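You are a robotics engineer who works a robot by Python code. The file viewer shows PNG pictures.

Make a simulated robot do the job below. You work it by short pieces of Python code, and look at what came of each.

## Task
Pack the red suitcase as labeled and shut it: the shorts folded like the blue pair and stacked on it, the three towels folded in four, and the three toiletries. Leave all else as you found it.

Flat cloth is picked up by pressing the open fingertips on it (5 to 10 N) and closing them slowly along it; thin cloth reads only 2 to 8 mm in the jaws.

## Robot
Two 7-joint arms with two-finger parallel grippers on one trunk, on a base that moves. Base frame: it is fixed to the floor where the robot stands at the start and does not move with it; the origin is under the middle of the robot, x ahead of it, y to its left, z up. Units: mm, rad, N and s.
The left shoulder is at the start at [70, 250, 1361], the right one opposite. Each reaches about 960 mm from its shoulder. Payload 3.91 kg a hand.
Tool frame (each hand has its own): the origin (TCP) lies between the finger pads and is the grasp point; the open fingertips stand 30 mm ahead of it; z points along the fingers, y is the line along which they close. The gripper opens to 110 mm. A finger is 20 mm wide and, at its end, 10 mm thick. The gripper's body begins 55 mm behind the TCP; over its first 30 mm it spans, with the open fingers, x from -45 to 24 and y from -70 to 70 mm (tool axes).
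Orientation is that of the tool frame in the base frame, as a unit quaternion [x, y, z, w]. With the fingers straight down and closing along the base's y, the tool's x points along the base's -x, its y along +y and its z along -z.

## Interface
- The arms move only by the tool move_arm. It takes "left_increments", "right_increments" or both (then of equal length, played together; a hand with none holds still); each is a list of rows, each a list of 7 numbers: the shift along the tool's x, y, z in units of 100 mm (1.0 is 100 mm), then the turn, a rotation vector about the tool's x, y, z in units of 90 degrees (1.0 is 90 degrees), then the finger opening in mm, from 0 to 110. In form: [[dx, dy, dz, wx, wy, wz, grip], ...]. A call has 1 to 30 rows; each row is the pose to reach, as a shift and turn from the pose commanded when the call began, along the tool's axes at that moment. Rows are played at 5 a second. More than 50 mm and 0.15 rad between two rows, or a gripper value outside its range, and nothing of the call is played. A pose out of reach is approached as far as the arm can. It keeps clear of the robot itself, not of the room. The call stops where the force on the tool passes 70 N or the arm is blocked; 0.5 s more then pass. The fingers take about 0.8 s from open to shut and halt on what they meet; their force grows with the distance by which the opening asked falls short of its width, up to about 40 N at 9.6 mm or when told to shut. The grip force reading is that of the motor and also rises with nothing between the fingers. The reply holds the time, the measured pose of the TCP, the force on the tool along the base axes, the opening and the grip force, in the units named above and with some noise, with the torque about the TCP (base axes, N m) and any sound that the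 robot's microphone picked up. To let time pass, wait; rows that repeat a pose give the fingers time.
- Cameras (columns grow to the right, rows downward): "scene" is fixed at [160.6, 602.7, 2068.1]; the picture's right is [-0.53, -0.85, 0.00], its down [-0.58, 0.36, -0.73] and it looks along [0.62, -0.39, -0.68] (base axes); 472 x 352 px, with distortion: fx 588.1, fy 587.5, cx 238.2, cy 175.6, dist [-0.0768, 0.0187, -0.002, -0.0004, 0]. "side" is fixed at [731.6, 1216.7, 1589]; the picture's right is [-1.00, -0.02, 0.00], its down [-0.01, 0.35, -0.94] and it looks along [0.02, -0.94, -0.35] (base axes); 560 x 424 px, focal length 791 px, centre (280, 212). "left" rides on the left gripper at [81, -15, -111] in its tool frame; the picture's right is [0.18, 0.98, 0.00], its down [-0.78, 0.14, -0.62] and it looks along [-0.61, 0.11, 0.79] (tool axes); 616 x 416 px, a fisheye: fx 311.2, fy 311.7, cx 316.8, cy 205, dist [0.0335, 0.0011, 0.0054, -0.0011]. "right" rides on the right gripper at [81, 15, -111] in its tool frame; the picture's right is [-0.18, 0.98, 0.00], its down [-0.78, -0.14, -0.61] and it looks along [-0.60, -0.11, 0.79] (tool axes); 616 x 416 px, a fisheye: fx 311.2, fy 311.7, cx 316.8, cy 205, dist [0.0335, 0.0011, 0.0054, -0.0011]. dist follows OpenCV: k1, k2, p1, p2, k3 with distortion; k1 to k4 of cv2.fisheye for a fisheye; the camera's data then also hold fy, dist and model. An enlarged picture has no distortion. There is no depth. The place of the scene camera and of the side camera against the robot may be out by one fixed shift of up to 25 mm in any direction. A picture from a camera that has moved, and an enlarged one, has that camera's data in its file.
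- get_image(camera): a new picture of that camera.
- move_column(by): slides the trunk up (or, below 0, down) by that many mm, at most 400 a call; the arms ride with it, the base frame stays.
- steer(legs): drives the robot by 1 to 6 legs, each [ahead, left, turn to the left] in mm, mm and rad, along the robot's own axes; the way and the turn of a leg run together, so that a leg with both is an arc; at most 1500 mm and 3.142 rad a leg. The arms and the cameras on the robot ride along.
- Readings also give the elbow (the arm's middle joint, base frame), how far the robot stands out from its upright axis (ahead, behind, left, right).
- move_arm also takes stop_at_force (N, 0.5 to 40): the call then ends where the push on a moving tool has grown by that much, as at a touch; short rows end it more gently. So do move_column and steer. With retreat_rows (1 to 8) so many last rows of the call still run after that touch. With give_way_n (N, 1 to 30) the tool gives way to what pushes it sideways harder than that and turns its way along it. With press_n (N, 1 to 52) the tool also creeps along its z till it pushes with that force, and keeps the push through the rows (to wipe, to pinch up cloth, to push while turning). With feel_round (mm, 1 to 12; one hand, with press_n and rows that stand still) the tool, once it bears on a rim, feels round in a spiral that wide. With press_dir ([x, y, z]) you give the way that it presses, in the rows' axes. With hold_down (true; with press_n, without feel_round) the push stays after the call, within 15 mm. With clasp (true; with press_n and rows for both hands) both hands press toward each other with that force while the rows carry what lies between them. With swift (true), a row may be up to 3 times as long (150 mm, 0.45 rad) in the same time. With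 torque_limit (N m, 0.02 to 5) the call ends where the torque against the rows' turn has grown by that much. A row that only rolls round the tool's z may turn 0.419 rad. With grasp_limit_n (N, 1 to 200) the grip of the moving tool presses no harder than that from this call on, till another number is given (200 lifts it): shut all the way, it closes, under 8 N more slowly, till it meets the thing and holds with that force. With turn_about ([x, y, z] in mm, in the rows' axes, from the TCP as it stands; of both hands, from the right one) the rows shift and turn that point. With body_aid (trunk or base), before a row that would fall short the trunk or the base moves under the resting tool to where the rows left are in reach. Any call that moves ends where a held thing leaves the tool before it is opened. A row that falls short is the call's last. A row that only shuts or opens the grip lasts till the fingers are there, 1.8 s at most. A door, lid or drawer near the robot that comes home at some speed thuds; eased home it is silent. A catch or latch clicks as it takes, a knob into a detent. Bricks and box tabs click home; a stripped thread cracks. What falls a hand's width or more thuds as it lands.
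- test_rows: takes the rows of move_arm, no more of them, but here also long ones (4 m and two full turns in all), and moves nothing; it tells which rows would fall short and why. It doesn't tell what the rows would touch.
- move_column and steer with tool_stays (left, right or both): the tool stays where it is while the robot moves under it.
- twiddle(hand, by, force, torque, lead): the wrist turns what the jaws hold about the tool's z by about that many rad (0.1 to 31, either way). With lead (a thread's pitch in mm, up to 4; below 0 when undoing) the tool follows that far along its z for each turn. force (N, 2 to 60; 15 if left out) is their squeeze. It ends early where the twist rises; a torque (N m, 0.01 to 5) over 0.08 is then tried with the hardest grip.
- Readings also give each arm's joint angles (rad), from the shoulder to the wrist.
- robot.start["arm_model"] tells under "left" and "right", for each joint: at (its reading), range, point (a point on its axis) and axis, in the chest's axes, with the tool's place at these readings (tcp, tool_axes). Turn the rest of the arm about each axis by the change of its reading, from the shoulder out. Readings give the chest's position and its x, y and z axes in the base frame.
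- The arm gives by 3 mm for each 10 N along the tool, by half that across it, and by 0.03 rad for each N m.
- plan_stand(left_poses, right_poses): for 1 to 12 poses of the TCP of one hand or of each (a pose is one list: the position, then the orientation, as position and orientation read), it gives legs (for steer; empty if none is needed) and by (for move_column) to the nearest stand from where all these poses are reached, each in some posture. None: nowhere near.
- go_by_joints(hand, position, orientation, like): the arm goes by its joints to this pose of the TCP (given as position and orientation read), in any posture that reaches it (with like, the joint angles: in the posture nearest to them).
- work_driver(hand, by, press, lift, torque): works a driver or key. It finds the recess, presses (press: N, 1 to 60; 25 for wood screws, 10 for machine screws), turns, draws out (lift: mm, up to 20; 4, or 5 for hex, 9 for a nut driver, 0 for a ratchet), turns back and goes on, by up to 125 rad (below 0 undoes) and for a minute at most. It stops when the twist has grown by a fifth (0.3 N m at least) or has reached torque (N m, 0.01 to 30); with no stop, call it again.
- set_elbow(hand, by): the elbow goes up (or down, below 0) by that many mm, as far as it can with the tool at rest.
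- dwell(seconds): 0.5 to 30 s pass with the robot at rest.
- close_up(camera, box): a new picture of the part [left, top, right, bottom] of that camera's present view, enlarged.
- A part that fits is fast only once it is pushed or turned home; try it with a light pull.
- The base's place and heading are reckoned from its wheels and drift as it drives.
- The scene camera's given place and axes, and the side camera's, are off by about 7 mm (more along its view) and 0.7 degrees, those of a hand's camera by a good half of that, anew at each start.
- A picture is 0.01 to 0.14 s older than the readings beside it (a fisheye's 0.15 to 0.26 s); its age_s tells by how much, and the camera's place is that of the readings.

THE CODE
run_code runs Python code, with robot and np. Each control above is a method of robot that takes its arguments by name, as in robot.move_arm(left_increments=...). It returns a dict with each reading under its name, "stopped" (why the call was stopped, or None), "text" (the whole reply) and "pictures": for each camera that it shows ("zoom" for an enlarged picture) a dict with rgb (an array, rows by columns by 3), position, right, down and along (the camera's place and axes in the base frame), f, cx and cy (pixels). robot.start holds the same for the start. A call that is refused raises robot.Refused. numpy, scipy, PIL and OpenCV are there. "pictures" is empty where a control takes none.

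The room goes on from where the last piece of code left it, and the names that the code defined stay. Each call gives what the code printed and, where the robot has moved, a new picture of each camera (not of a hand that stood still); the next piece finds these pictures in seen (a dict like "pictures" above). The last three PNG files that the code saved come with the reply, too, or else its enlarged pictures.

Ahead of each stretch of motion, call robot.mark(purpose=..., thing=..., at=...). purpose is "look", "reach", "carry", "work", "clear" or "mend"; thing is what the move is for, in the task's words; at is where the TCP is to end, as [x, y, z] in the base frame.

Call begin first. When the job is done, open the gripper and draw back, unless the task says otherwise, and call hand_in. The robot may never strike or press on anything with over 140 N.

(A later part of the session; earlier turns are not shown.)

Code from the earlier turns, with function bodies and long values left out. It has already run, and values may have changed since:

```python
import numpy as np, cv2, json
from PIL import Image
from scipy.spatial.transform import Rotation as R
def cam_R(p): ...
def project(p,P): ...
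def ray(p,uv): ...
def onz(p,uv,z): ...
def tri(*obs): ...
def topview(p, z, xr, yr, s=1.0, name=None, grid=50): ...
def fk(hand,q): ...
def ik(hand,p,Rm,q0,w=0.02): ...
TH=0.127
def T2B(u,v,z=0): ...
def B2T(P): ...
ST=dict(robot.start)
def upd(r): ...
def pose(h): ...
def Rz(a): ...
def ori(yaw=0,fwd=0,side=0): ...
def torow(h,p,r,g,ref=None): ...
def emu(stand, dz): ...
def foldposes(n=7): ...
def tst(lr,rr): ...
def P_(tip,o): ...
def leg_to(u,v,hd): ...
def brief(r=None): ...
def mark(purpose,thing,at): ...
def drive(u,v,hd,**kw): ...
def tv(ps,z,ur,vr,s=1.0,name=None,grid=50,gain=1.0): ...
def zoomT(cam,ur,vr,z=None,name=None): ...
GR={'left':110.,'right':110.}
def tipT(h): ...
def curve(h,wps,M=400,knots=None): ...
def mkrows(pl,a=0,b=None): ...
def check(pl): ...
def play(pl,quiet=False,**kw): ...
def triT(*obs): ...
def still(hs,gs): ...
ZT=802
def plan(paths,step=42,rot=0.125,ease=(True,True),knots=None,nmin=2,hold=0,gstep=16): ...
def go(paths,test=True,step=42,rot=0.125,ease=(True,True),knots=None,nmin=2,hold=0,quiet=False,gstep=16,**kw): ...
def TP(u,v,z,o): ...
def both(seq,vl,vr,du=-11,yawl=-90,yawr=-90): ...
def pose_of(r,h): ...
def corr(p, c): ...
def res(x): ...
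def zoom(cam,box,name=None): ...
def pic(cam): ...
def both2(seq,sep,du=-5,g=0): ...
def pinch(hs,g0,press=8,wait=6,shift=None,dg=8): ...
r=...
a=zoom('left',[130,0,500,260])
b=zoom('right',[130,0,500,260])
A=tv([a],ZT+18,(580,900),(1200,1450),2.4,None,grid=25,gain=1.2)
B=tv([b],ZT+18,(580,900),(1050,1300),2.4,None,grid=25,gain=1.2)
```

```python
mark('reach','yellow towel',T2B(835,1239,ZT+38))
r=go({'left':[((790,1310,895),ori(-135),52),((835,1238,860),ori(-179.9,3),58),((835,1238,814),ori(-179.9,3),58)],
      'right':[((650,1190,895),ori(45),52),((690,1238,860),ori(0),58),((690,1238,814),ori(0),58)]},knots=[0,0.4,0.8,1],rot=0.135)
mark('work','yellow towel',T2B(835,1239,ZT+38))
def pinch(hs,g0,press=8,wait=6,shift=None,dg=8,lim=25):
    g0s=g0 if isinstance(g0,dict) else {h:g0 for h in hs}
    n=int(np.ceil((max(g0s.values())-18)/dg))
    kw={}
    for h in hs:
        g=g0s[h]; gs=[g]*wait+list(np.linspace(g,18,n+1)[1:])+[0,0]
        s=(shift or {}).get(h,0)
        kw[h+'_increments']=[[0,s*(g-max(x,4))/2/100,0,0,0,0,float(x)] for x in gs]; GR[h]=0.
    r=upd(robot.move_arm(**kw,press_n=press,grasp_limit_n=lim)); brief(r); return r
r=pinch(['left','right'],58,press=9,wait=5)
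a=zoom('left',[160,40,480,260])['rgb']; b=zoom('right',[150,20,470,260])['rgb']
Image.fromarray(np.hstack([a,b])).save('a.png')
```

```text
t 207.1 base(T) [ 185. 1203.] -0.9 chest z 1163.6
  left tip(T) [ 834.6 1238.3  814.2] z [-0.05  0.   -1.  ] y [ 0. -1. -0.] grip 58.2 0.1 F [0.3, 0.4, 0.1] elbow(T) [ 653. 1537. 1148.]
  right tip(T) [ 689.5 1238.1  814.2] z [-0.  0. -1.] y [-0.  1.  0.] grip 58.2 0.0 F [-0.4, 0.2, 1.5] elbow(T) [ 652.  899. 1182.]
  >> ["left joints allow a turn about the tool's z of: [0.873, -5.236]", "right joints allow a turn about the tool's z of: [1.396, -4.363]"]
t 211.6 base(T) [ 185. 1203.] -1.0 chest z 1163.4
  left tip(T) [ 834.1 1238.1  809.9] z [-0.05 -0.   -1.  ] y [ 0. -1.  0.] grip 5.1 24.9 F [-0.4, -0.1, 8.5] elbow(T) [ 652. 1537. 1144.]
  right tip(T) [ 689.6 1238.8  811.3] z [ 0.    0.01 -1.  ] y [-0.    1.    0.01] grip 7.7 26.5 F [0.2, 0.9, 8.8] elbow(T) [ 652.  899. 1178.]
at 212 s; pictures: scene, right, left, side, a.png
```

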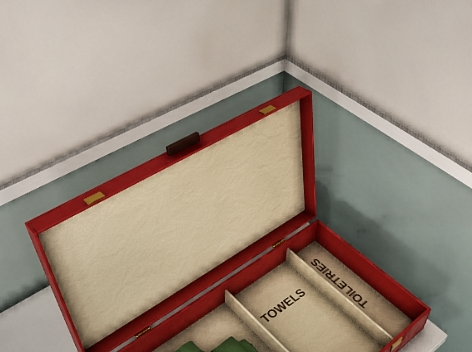

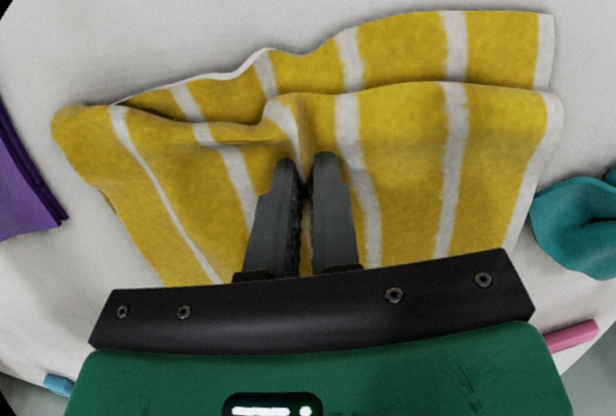

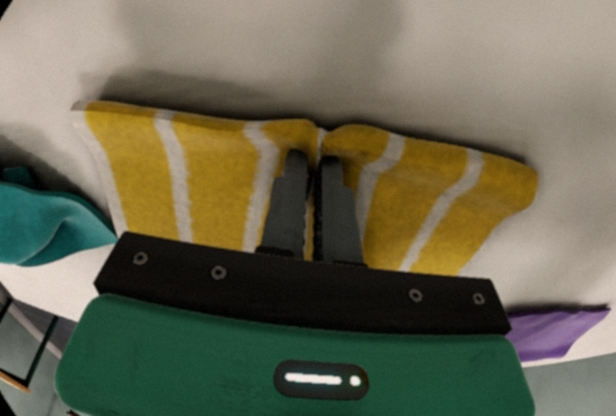

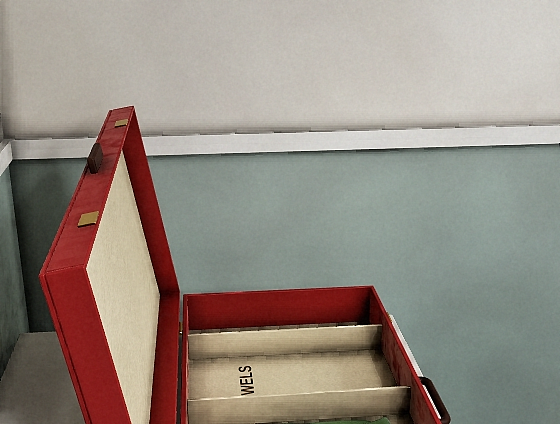

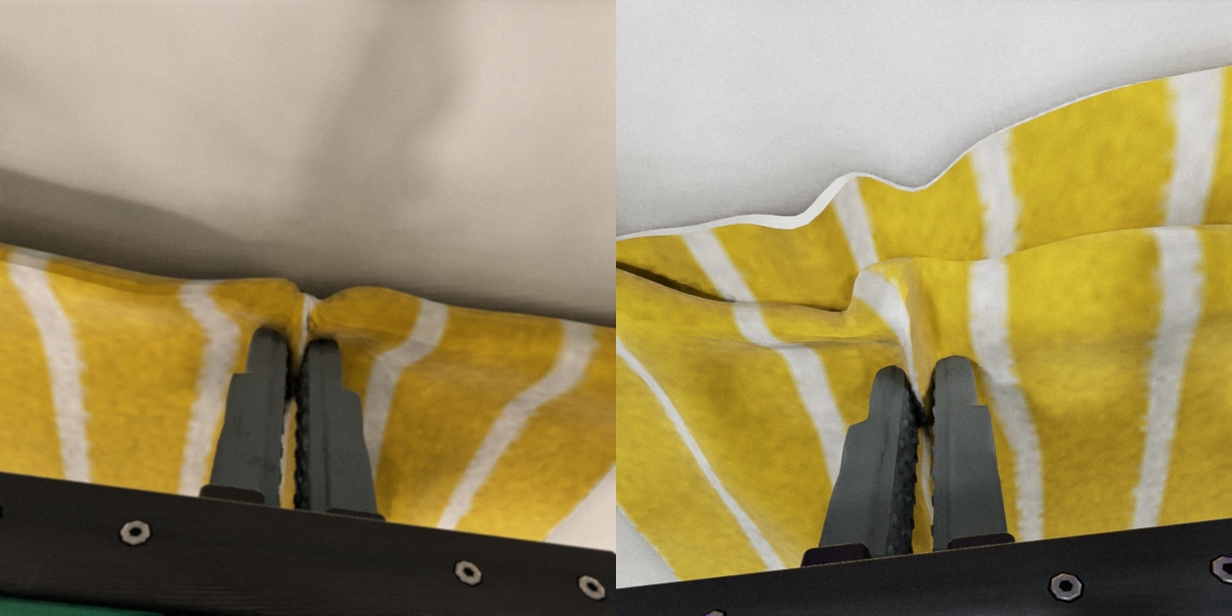

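```python
mark('carry','yellow towel',T2B(790,-140,850))
r=go({'left':[((834,1238,875),None,0)],'right':[((690,1238.5,876),None,0)]},step=20)
a=zoom('left',[110,20,530,260])['rgb']; b=zoom('right',[100,0,520,260])['rgb']
Image.fromarray(np.hstack([a,b])).save('a.png')
```

```text
t 213.2 base(T) [ 185. 1203.] -0.9 chest z 1161.4
  left tip(T) [ 834.5 1237.8  871.1] z [-0.05 -0.   -1.  ] y [ 0. -1.  0.] grip 4.8 23.8 F [-1.0, 0.1, -0.3] elbow(T) [ 651. 1545. 1176.]
  right tip(T) [ 690.2 1238.2  871.8] z [ 0.  0. -1.] y [-0.  1.  0.] grip 7.0 24.4 F [1.3, 0.1, -0.2] elbow(T) [ 648.  888. 1213.]
  >> ["left joints allow a turn about the tool's z of: [0.873, -5.236]", "right joints allow a turn about the tool's z of: [1.92, -4.363]"]
at 213 s; pictures: scene, right, left, side, a.png
```

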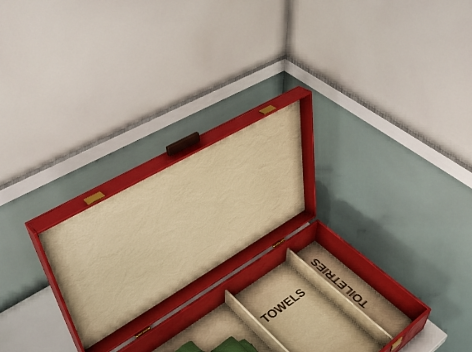

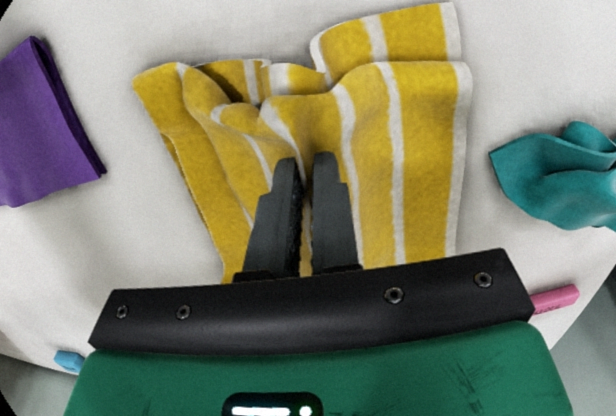

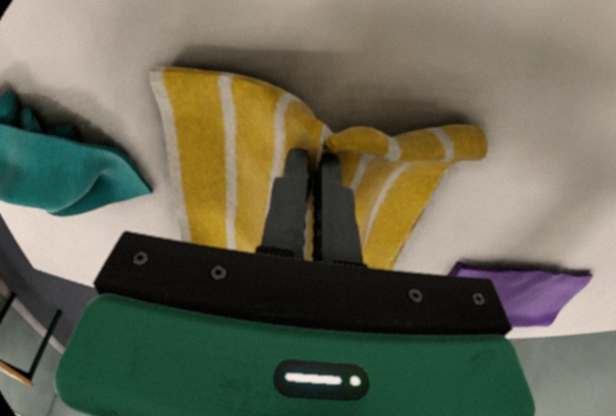

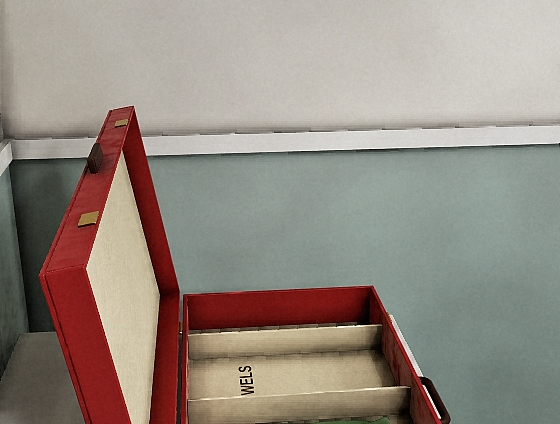

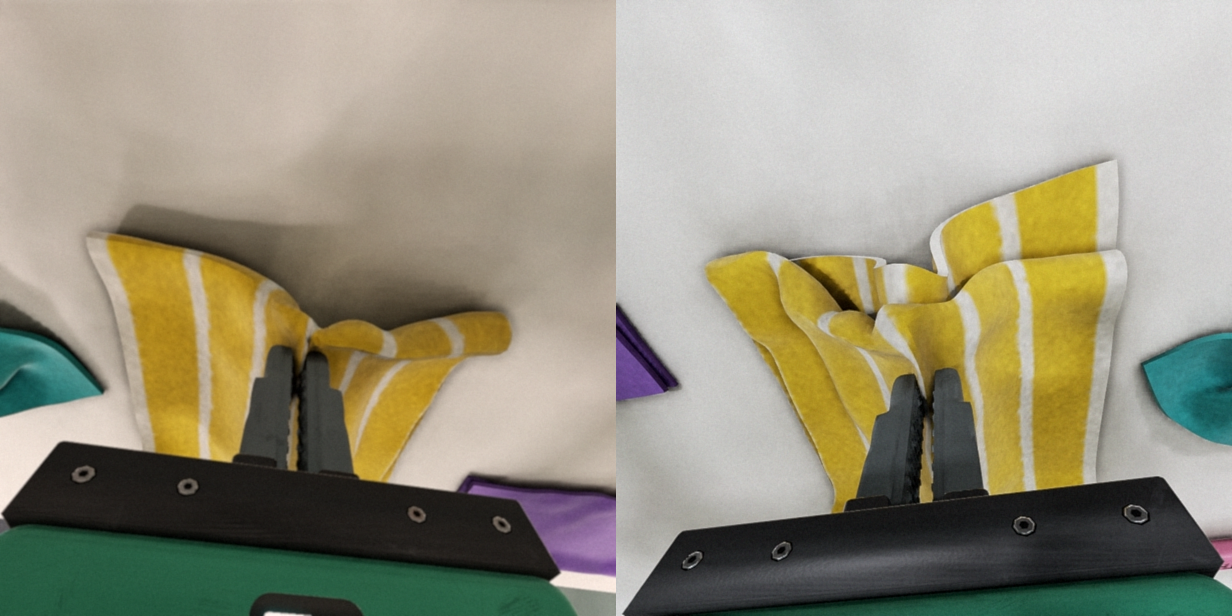

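```python
a=zoom('left',[110,20,530,260]); b=zoom('right',[100,0,520,260])
A=tv([a],ZT+8,(580,940),(1050,1450),1.6,None,grid=25,gain=1.2); B=tv([b],ZT+8,(580,940),(1050,1450),1.6,None,grid=25,gain=1.2)
Image.fromarray(np.hstack([A,B])).save('a.png')
zoom('right',[190,10,390,180],'b.png')
```

```text
at 213 s; pictures: a.png, b.png
```

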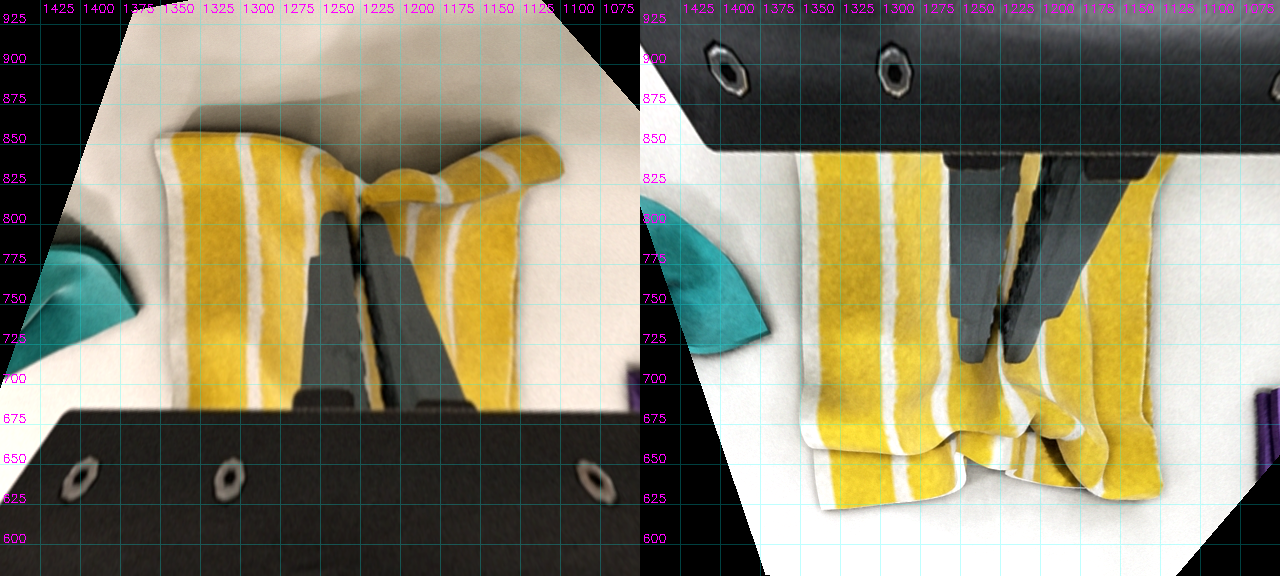

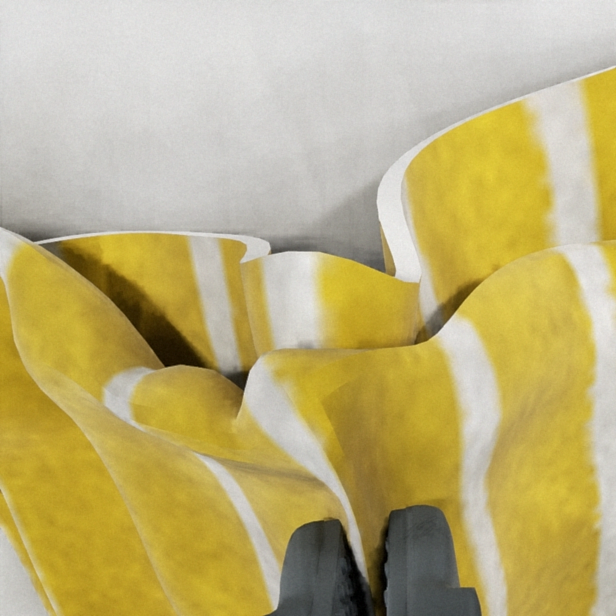

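```python
r=go({'left':[((834,1238,915),None,0)],'right':[((690,1238.5,916),None,0)]},step=16)
a=zoom('left',[160,20,480,260])['rgb']; b=zoom('right',[180,10,430,200])['rgb']
Image.fromarray(np.hstack([a,b])).save('a.png')
```

```text
t 214.5 base(T) [ 185. 1203.] -0.9 chest z 1161.5
  left tip(T) [ 833.7 1238.5  914.9] z [-0.05 -0.   -1.  ] y [ 0. -1.  0.] grip 4.8 23.6 F [0.2, 0.1, -0.4] elbow(T) [ 648. 1550. 1195.]
  right tip(T) [ 690.6 1239.   915.9] z [ 0.  0. -1.] y [-0.  1.  0.] grip 7.0 24.9 F [0.6, 0.1, -0.6] elbow(T) [ 643.  883. 1235.]
  >> ["left joints allow a turn about the tool's z of: [0.873, -5.411]", "right joints allow a turn about the tool's z of: [1.571, -4.363]"]
at 215 s; pictures: scene, right, left, side, a.png
```

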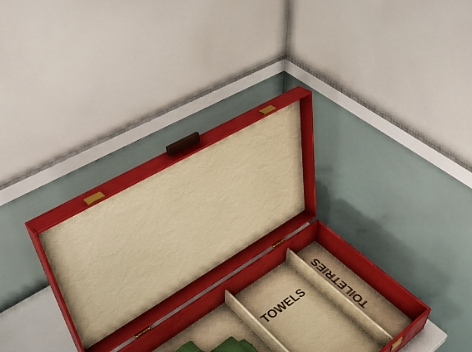

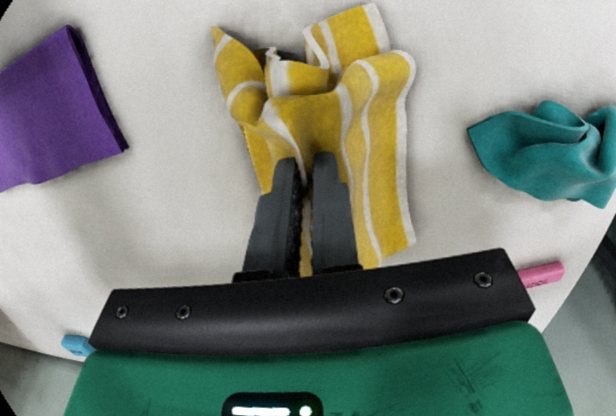

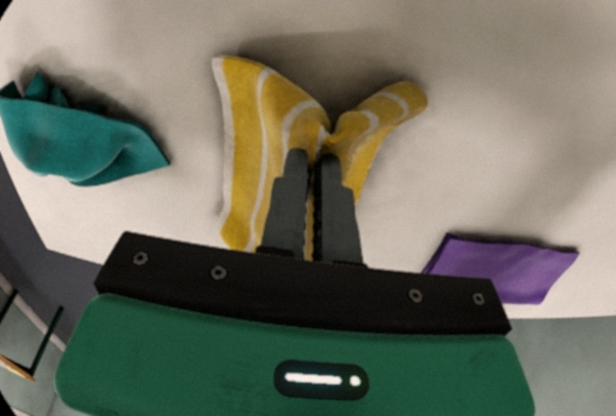

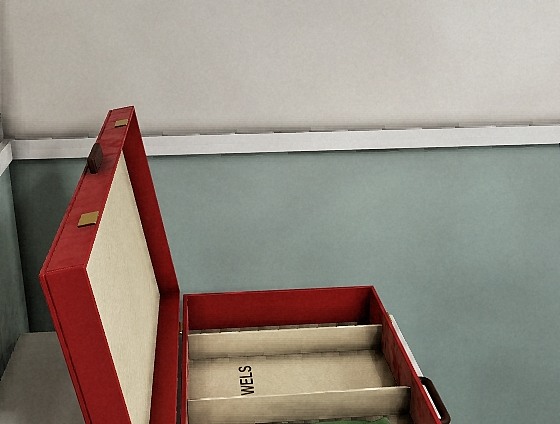

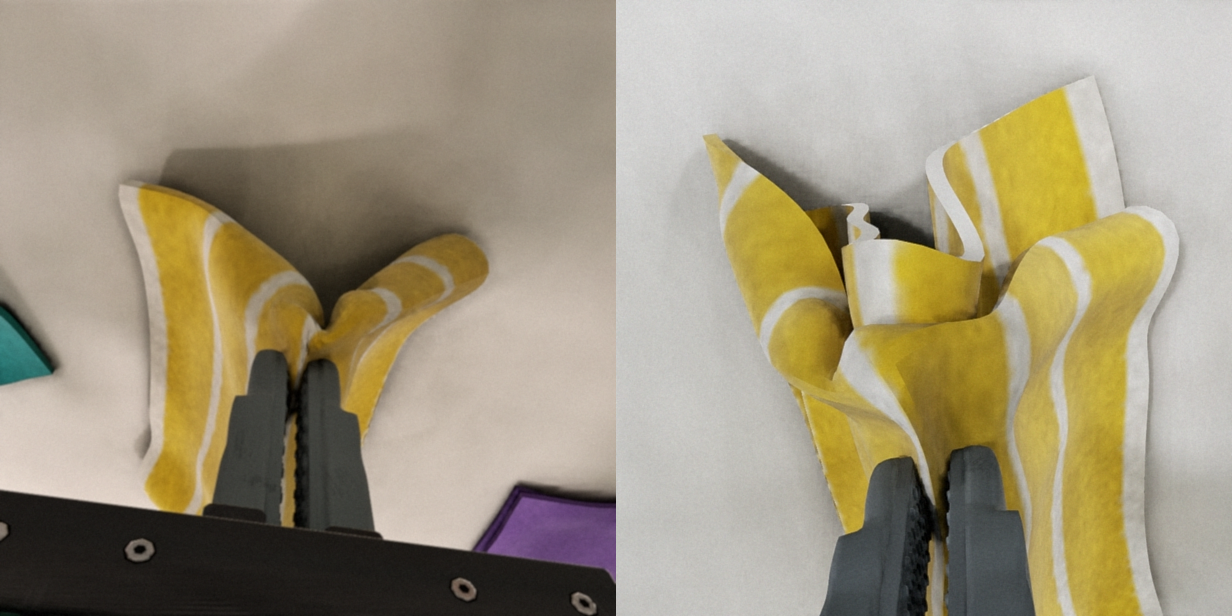

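```python
r=go({'left':[((834,1238,1055),None,0)],'right':[((690,1238.5,1056),None,0)]},step=30,hold=1)
a=zoom('left',[180,20,460,260])['rgb']; b=zoom('right',[180,0,440,220])['rgb']
Image.fromarray(np.hstack([a,b])).save('a.png')
```

```text
t 216.7 base(T) [ 185. 1203.] -0.9 chest z 1161.6
  left tip(T) [ 834.  1237.3 1055.5] z [-0.05 -0.   -1.  ] y [ 0. -1.  0.] grip 4.8 23.9 F [-1.6, 0.5, -0.6] elbow(T) [ 637. 1547. 1265.]
  right tip(T) [ 690.1 1238.2 1056.5] z [ 0.  0. -1.] y [-0.  1.  0.] grip 7.0 25.3 F [1.2, 0.2, -0.6] elbow(T) [ 621.  873. 1305.]
  >> ["left joints allow a turn about the tool's z of: [0.873, -5.411]", "right joints allow a turn about the tool's z of: [2.094, -4.363]"]
at 217 s; pictures: scene, right, left, side, a.png
```

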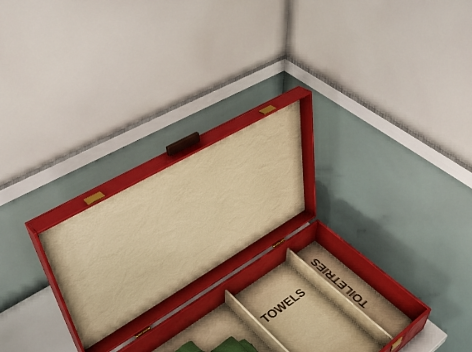

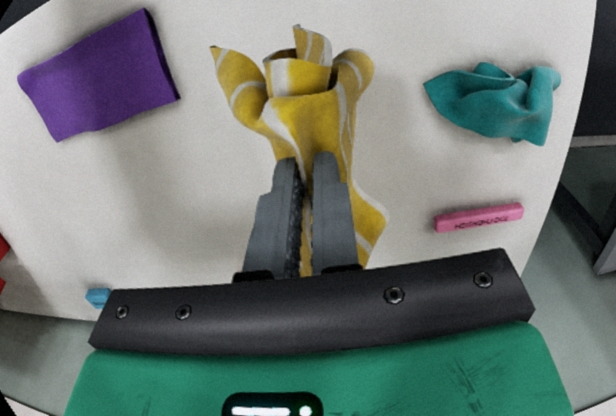

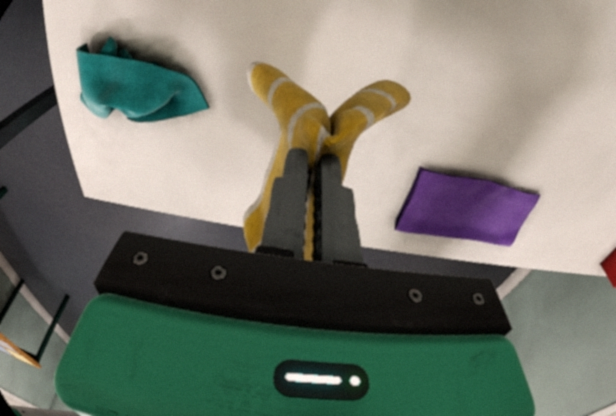

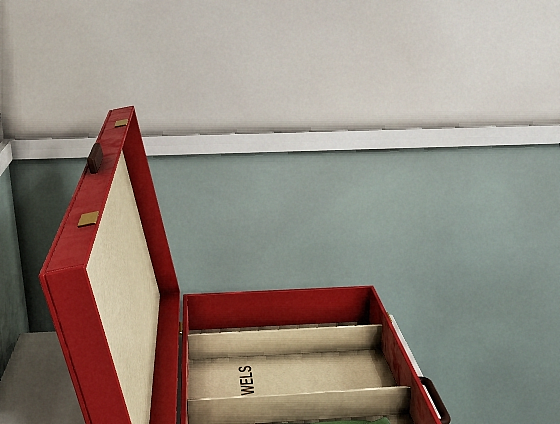

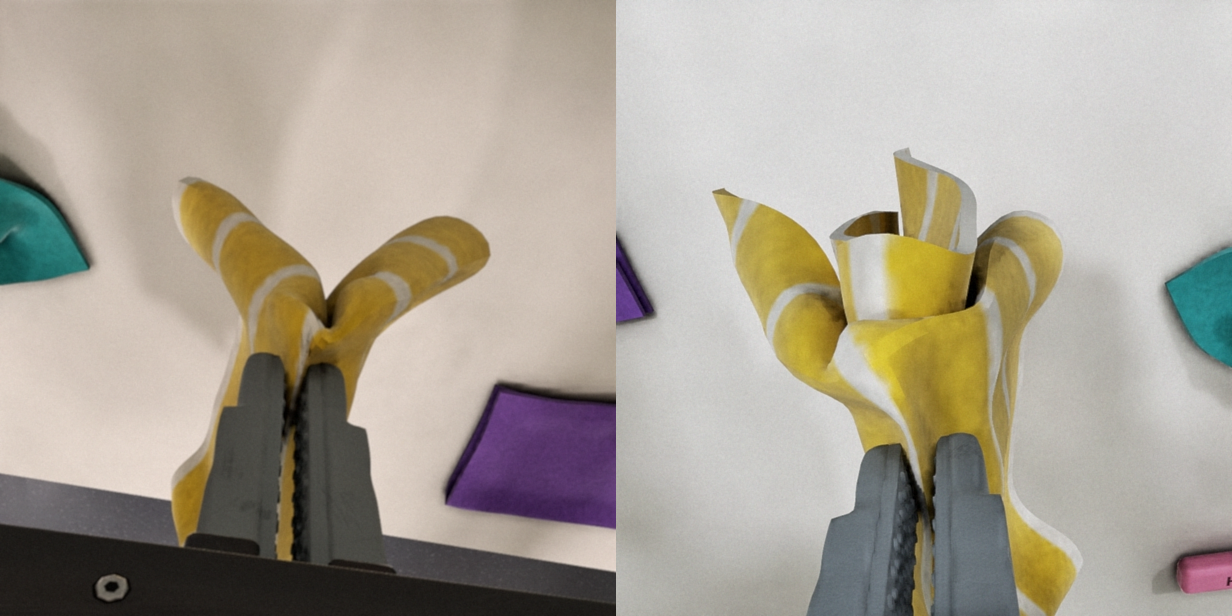

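```python
def legs_to(*stands):
    x,y,h=ST['robot x, y, heading']; out=[]
    for u,v,hd in stands:
        t=T2B(u,v); a=TH+np.radians(hd)-h
        d=Rz(-h).apply([t[0]-x,t[1]-y,0])[:2]
        if abs(a)>1e-4:
            V=np.array([[np.sin(a),-(1-np.cos(a))],[1-np.cos(a),np.sin(a)]])/a; d=np.linalg.solve(V,d)
        out.append([float(d[0]),float(d[1]),float(a)]); x,y,h=t[0],t[1],h+a
    return out
mark('carry','yellow towel',T2B(790,-20,850))
r=upd(robot.steer(legs=legs_to((165,520,-5),(190,240,-44)))); brief(r)
a=zoom('left',[20,0,600,260]); b=zoom('right',[20,0,600,260])
A=tv([a],858,(480,1000),(-350,200),1.2,None,grid=25,gain=1.3); B=tv([b],858,(480,1000),(-350,200),1.2,None,grid=25,gain=1.3)
Image.fromarray(np.hstack([A,B])).save('a.png')
```

```text
t 223.2 base(T) [200. 252.] -44.4 chest z 1161.5
  left tip(T) [ 688.9 -176.5 1054.4] z [-0.04  0.04 -1.  ] y [-0.69 -0.72 -0.  ] grip 4.5 23.6 F [-0.8, 0.4, 0.0] elbow(T) [ 762.  184. 1265.]
  right tip(T) [ 585.8  -75.8 1055.4] z [ 0. -0. -1.] y [0.69 0.72 0.  ] grip 6.7 23.5 F [0.4, -0.4, -0.3] elbow(T) [ 283. -288. 1305.]
at 223 s; pictures: scene, right, left, side, a.png
```

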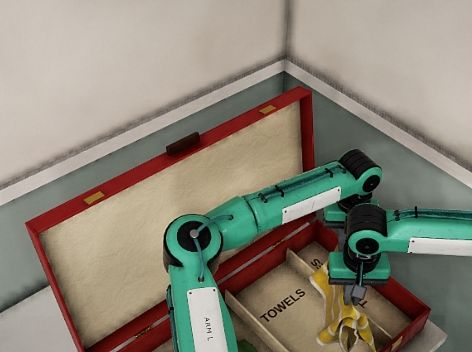

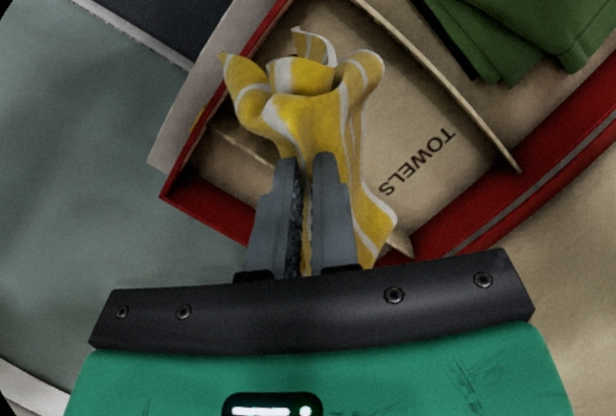

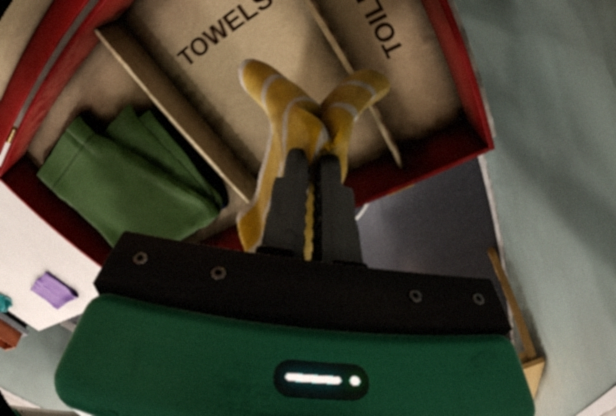

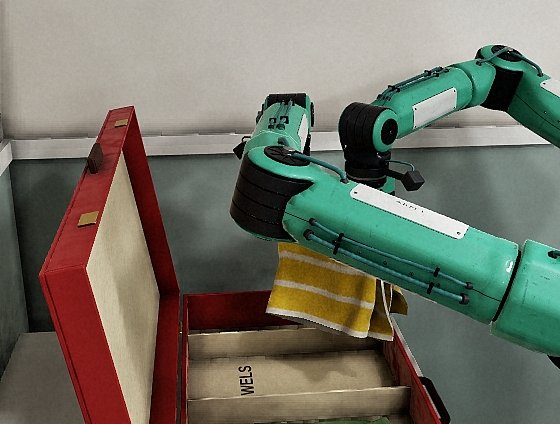

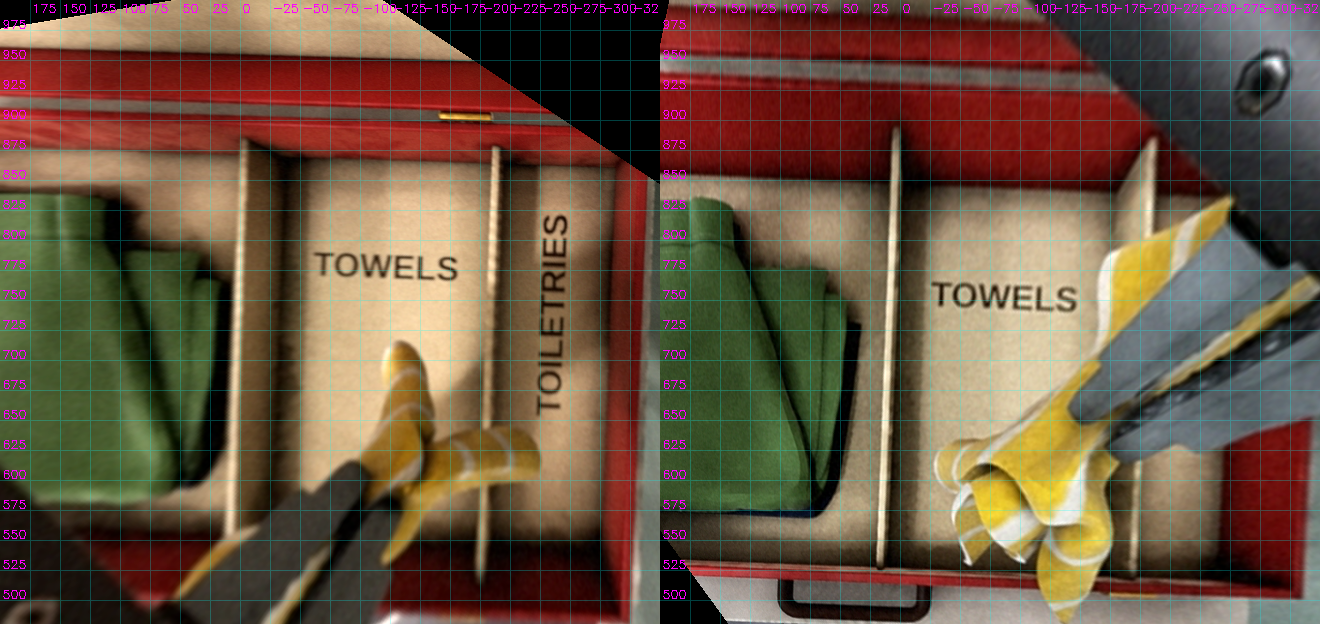

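```python
T0=np.zeros(3)
def T2B(u,v,z=0): return np.array([u*np.cos(TH)-v*np.sin(TH),u*np.sin(TH)+v*np.cos(TH),z])+T0
def V2T(P): return np.array([P[0]*np.cos(TH)+P[1]*np.sin(TH),-P[0]*np.sin(TH)+P[1]*np.cos(TH),P[2]])
def B2T(P): return V2T(np.asarray(P,float)-T0)
def brief(r=None):
    if r is not None and r.get('stopped'): print('STOPPED:',r['stopped'])
    x,y,h=ST['robot x, y, heading']
    print('t',ST['time'],'base(T)',B2T([x,y,0])[:2].round(),round(np.degrees(h-TH),1),'chest z',ST['chest position'][2])
    for hn in ('left','right'):
        p,o=pose(hn); tip=B2T(p+o.apply([0,0,30])); zz=V2T(o.apply([0,0,1])); yy=V2T(o.apply([0,1,0]))
        print(' ',hn,'tip',tip.round(1),'z',zz.round(2),'yaw',round(np.degrees(np.arctan2(-yy[0],yy[1]))),'grip',ST[hn+'_grip_width'],ST[hn+'_gripper_force'],'F',V2T(ST[hn+'_wrist_force']).round(1),'elbow',B2T(ST[hn+'_elbow']).round())
_tv=tv
def tv(ps,z,ur,vr,s=1.0,name=None,grid=50,gain=1.0):
    if isinstance(ps,dict): ps=[ps]
    return _tv([dict(p,position=np.array(p['position'])-T0) for p in ps],z,ur,vr,s,name,grid,gain)
def anchor(now,true):
    """now: points in the present T axes; true: the same points' nominal T places"""
    global TH,T0
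    Bp=np.array([T2B(*p[:2])[:2] for p in now]); Q=np.array(true,float)[:,:2]
    bc,qc=Bp.mean(0),Q.mean(0); b=Bp-bc; q=Q-qc
    TH=float(np.arctan2((q[:,0]*b[:,1]-q[:,1]*b[:,0]).sum(),(q*b).sum()))
    T0=np.zeros(3); T0=np.r_[bc-T2B(*qc)[:2],0]
    print('TH',round(TH,4),'T0',T0.round(1),'res',[(B2T(np.r_[p,0])[:2]-t).round(1) for p,t in zip(Bp,Q)])
Lc=pic('left'); Rc=pic('right')
a=zoom('left',[70,0,510,240]); b=zoom('right',[140,0,560,280])
Image.fromarray(np.clip(np.hstack([a['rgb'],b['rgb']])*1.5,0,255).astype(np.uint8)).save('a.png')
print(triT((Lc,(99,30)),(Rc,(520,172))), triT((Lc,(493,148)),(Rc,(160,197))))
```

```text
(array([ 8.84e+02, -6.00e-01,  8.59e+02]), [5.7, 5.7]) (array([ 504.7, -312.5,  882.2]), [3.3, 3.3])
at 227 s; pictures: a.png
```

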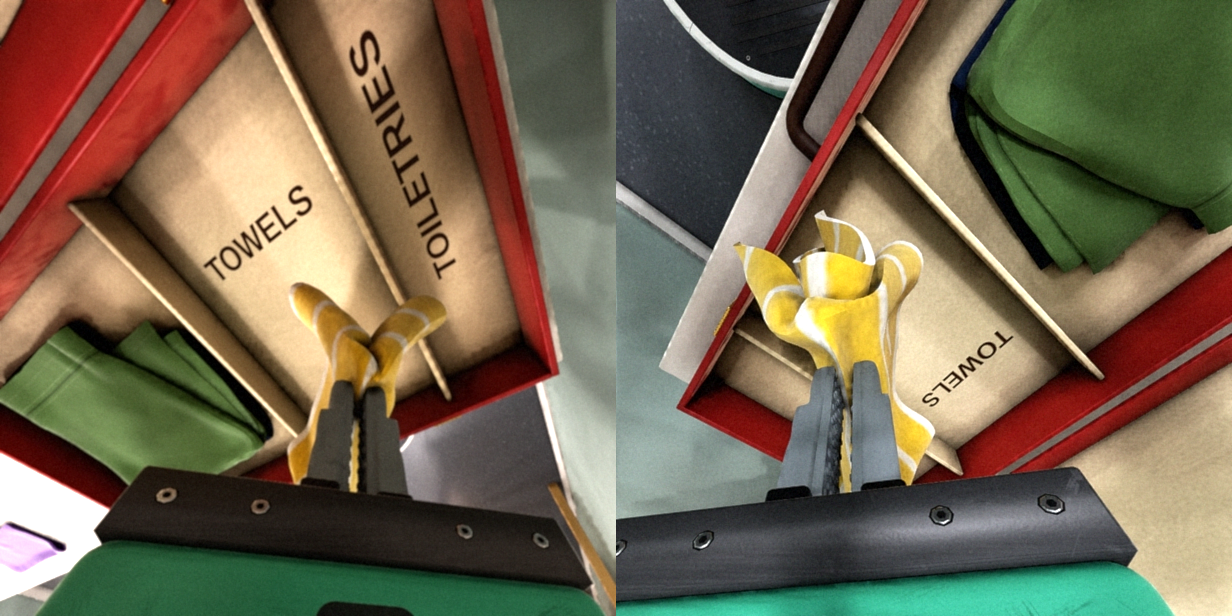

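```python
anchor([(887,0),(527,14),(517,-196),(881,-212),(505,-312)],[(928,44),(570,44),(570,-168),(928,-168),(556,-286)])
brief()
tl,tr=tipT('left'),tipT('right'); print(np.linalg.norm(tl-tr))
def inl(u,v,z,t=0,ang=0):
    # u: middle between the hands; t: fingers lean to -v; ang: turn of the pair
    d=72*np.array([np.cos(np.radians(ang)),np.sin(np.radians(ang))])
    return ((u+d[0],v+d[1],z),Rz(TH)*R.from_rotvec([-np.radians(t),0,0])*Rz(-TH)*ori(-180+ang,3),0),((u-d[0],v-d[1],z),Rz(TH)*R.from_rotvec([-np.radians(t),0,0])*Rz(-TH)*ori(ang),0)
def inpath(seq):
    w=[inl(*s) for s in seq]; return {'left':[x[0] for x in w],'right':[x[1] for x in w]}
ang0=np.degrees(np.arctan2(tl[1]-tr[1],tl[0]-tr[0])); print(ang0,(tl+tr)/2)
p1=inpath([(700,-130,1050,0,ang0*0.66),(720,-175,1035,0,ang0*0.33),(735,-205,1015,0,0)])
pl=plan(p1); print(check(pl))
print(check(plan(inpath([(700,-130,1050,0,ang0*0.66),(720,-175,1035,0,ang0*0.33),(735,-205,1015,0,0),(735,-150,965,10),(735,-80,920,18),(735,-8,828,20)]))))
```

```text
TH 0.0876 T0 [-41.1 -11.8   0. ] res [array([ 0.3, -0.9]), array([-2. , -1.1]), array([-3.7,  0.7]), array([ 2.6, -1. ]), array([2.8, 2.3])]
t 223.2 base(T) [232. 267.] -42.1 chest z 1161.5
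  left tip [ 737.3 -141.  1054.4] z [-0.04  0.04 -1.  ] yaw 138 grip 4.5 23.6 F [-0.8  0.5  0. ] elbow [ 796.  222. 1265.]
  right tip [ 630.3  -44.5 1055.4] z [ 0. -0. -1.] yaw -42 grip 6.7 23.5 F [ 0.4 -0.4 -0.3] elbow [ 336. -269. 1305.]
144.09666650222522
-42.05008658940682 [ 683.75559805  -92.78587917 1054.92274107]
8 rows: every row is in reach
15 rows: every row is in reach
at 227 s; pictures: scene, side
```

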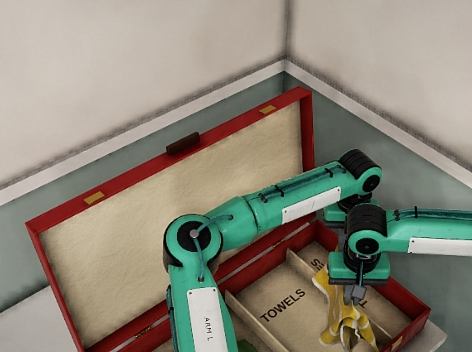

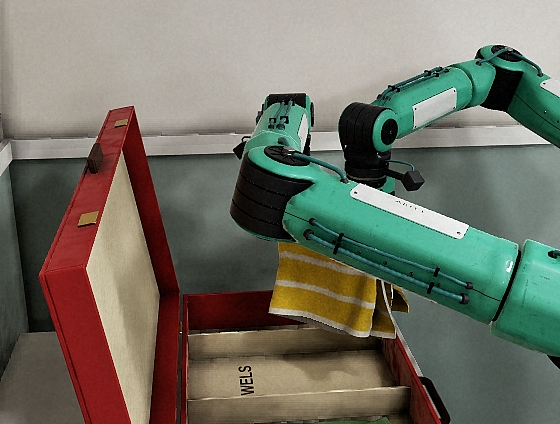

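```python
r=go(inpath([(705,-130,1050,0,ang0*0.66),(728,-175,1038,0,ang0*0.33),(745,-215,1020,0,0)]),step=30)
a=zoom('left',[140,0,500,260]); b=zoom('right',[140,0,500,260]); c=zoom('scene',[250,190,472,352],'c.png')
Image.fromarray(np.clip(np.hstack([a['rgb'],b['rgb']])*1.5,0,255).astype(np.uint8)).save('a.png')
```

```text
t 229.2 base(T) [232. 268.] -42.1 chest z 1162.2
  left tip [ 816.3 -214.3 1019.8] z [-0.05 -0.   -1.  ] yaw 180 grip 4.5 22.9 F [-0.5 -0.3 -0.5] elbow [ 761.  156. 1236.]
  right tip [ 672.8 -214.4 1020.2] z [-0. -0. -1.] yaw 0 grip 6.7 23.1 F [ 0.4  0.2 -0.1] elbow [ 311. -306. 1246.]
  >> ["left joints allow a turn about the tool's z of: [1.222, -4.887]", "right joints allow a turn about the tool's z of: [2.793, -3.316]"]
at 230 s; pictures: scene, right, left, side, c.png, a.png
```

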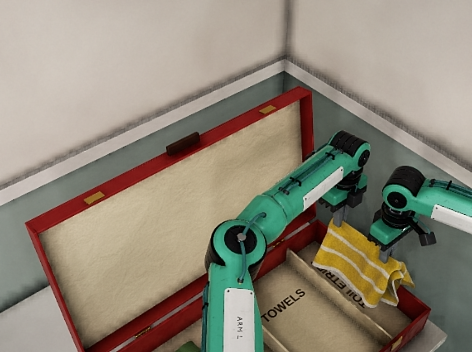

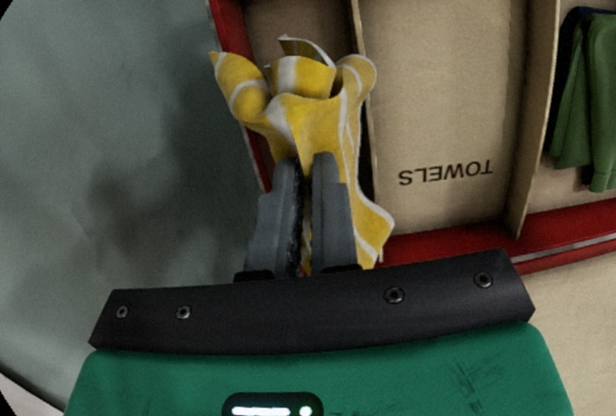

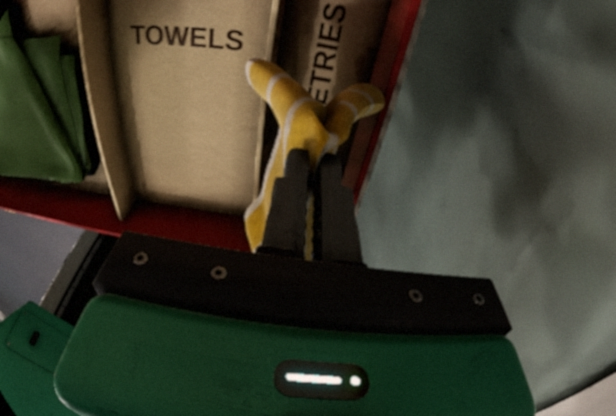

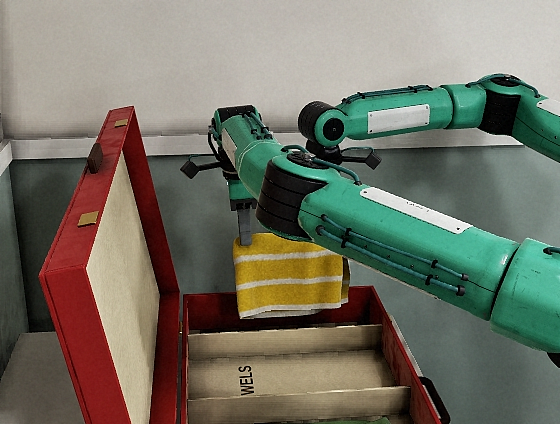

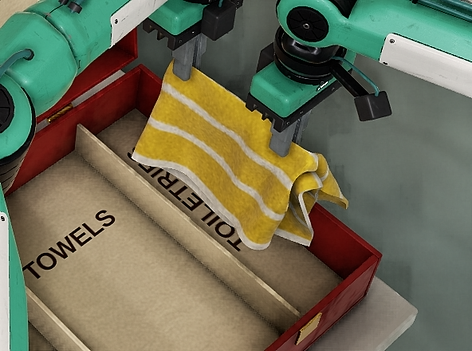

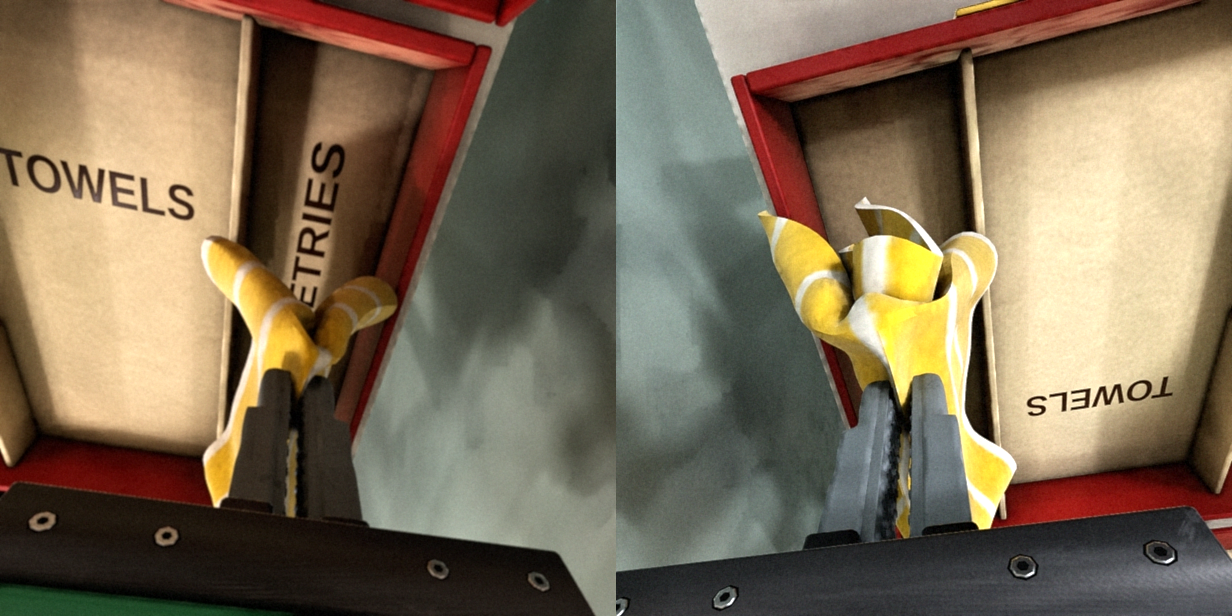

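```python
r=go(inpath([(745,-236,985,0),(745,-228,945,4),(745,-170,928,12),(745,-100,905,18),(745,-45,872,20)]),step=24)
a=zoom('left',[140,0,560,260]); b=zoom('right',[60,0,480,260]); c=zoom('scene',[220,200,442,352],'c.png')
Image.fromarray(np.clip(np.hstack([a['rgb'],b['rgb']])*1.5,0,255).astype(np.uint8)).save('a.png')
```

```text
t 235.2 base(T) [232. 268.] -42.1 chest z 1162.1
  left tip [818.2 -43.5 872.2] z [-0.05 -0.34 -0.94] yaw -180 grip 4.5 22.6 F [-0.7 -0.4 -0.2] elbow [ 854.  391. 1174.]
  right tip [673.2 -44.6 872.2] z [ 0.   -0.34 -0.94] yaw 0 grip 6.4 22.3 F [ 0.7 -0.1  0. ] elbow [ 426. -217. 1206.]
  >> ["left joints allow a turn about the tool's z of: [1.396, -4.363]", "right joints allow a turn about the tool's z of: [2.094, -3.84]"]
at 235 s; pictures: scene, right, left, side, c.png, a.png
```

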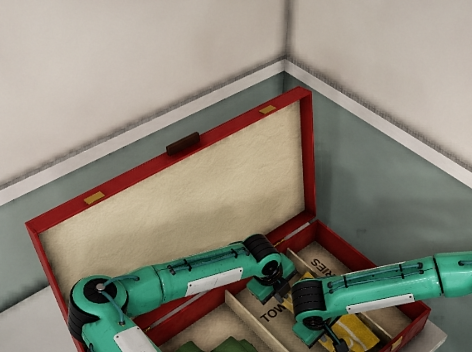

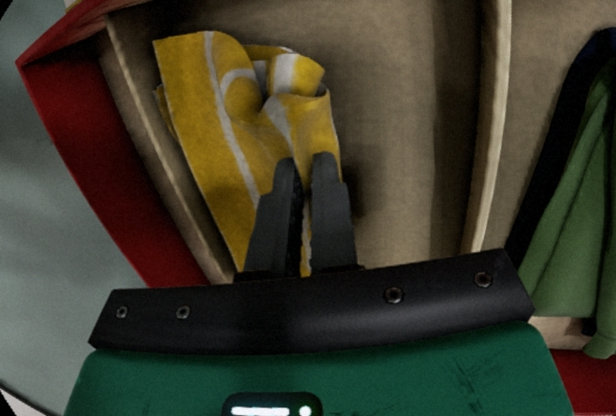

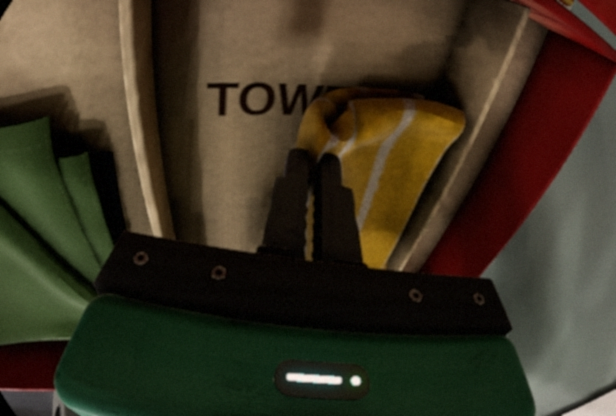

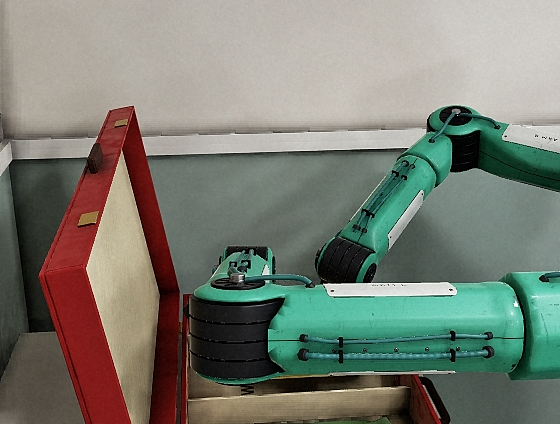

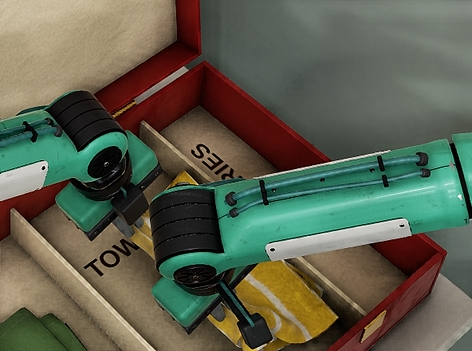

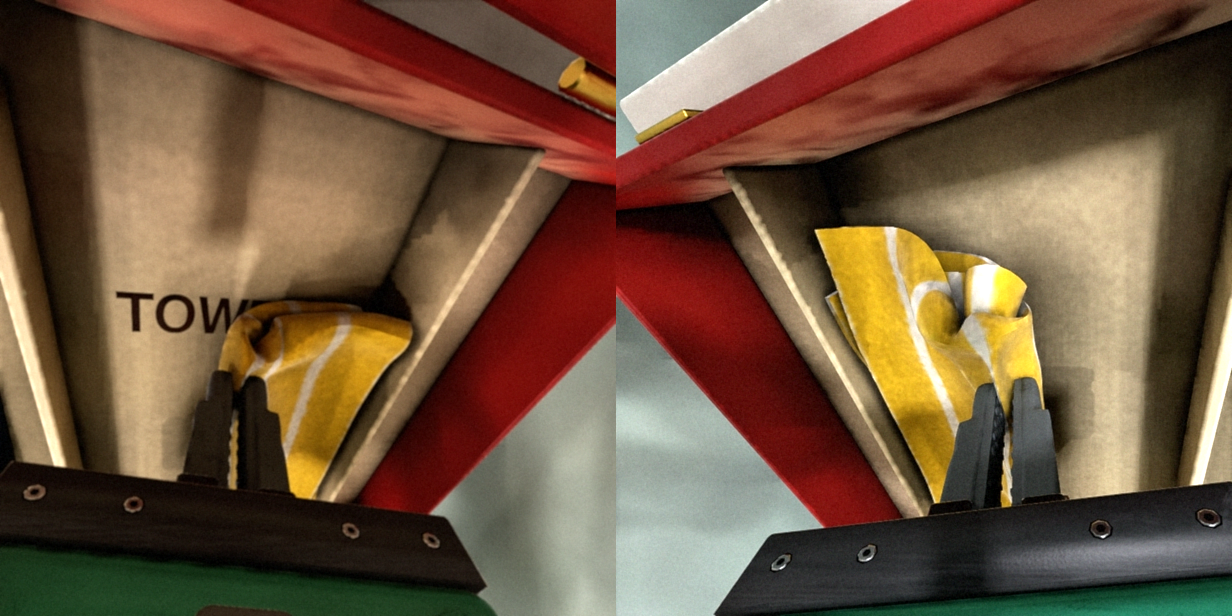

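```python
r=go(inpath([(745,-20,855,20),(745,-7,833,20)]),step=12,stop_at_force=7)
mark('clear','yellow towel',T2B(745,30,1000))
w1,w2,w3=inl(745,-6,838,20),inl(745,6,880,14),inl(725,60,1010,0,-20)
r=go({'left':[(w1[0][0],w1[0][1],28),(w2[0][0],w2[0][1],36),(w3[0][0],w3[0][1],50)],'right':[(w1[1][0],w1[1][1],30),(w2[1][0],w2[1][1],38),((w3[1][0][0]-10,w3[1][0][1]-60,1010),w3[1][1],50)]},knots=[0,0.2,0.45,1],gstep=12)
a=zoom('left',[140,0,560,260]); b=zoom('right',[60,0,480,260]); c=zoom('scene',[220,200,442,352],'c.png')
Image.fromarray(np.clip(np.hstack([a['rgb'],b['rgb']])*1.5,0,255).astype(np.uint8)).save('b.png')
A=tv([a],828,(540,950),(-220,100),1.8,None,grid=25,gain=1.4); B=tv([b],828,(540,950),(-220,100),1.8,None,grid=25,gain=1.4)
Image.fromarray(np.hstack([A,B])).save('a.png')
```

```text
t 238.7 base(T) [232. 268.] -42.1 chest z 1162.1
  left tip [816.6  -8.2 834.2] z [-0.05 -0.34 -0.94] yaw -180 grip 4.5 22.3 F [ 0.3 -0.4  0.2] elbow [ 854.  420. 1156.]
  right tip [673.   -6.8 833.5] z [-0.   -0.34 -0.94] yaw 0 grip 6.7 22.6 F [ 0.2 -0.9  0.8] elbow [ 447. -193. 1178.]
  >> ["left joints allow a turn about the tool's z of: [1.571, -4.363]", "right joints allow a turn about the tool's z of: [2.094, -3.84]"]
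t 241.3 base(T) [232. 268.] -42.1 chest z 1161.1
  left tip [ 793.1   36.5 1009.1] z [-0.05  0.01 -1.  ] yaw 160 grip 49.0 0.1 F [ 0.1  0.3 -0.3] elbow [ 844.  403. 1253.]
  right tip [ 647.7   23.8 1009.8] z [ 0. -0. -1.] yaw -20 grip 49.3 0.1 F [-0.2  0.3  0. ] elbow [ 391. -246. 1243.]
  >> ["left joints allow a turn about the tool's z of: [1.222, -4.887]", "right joints allow a turn about the tool's z of: [2.269, -4.189]"]
at 241 s; pictures: scene, right, left, side, c.png, b.png, a.png
```

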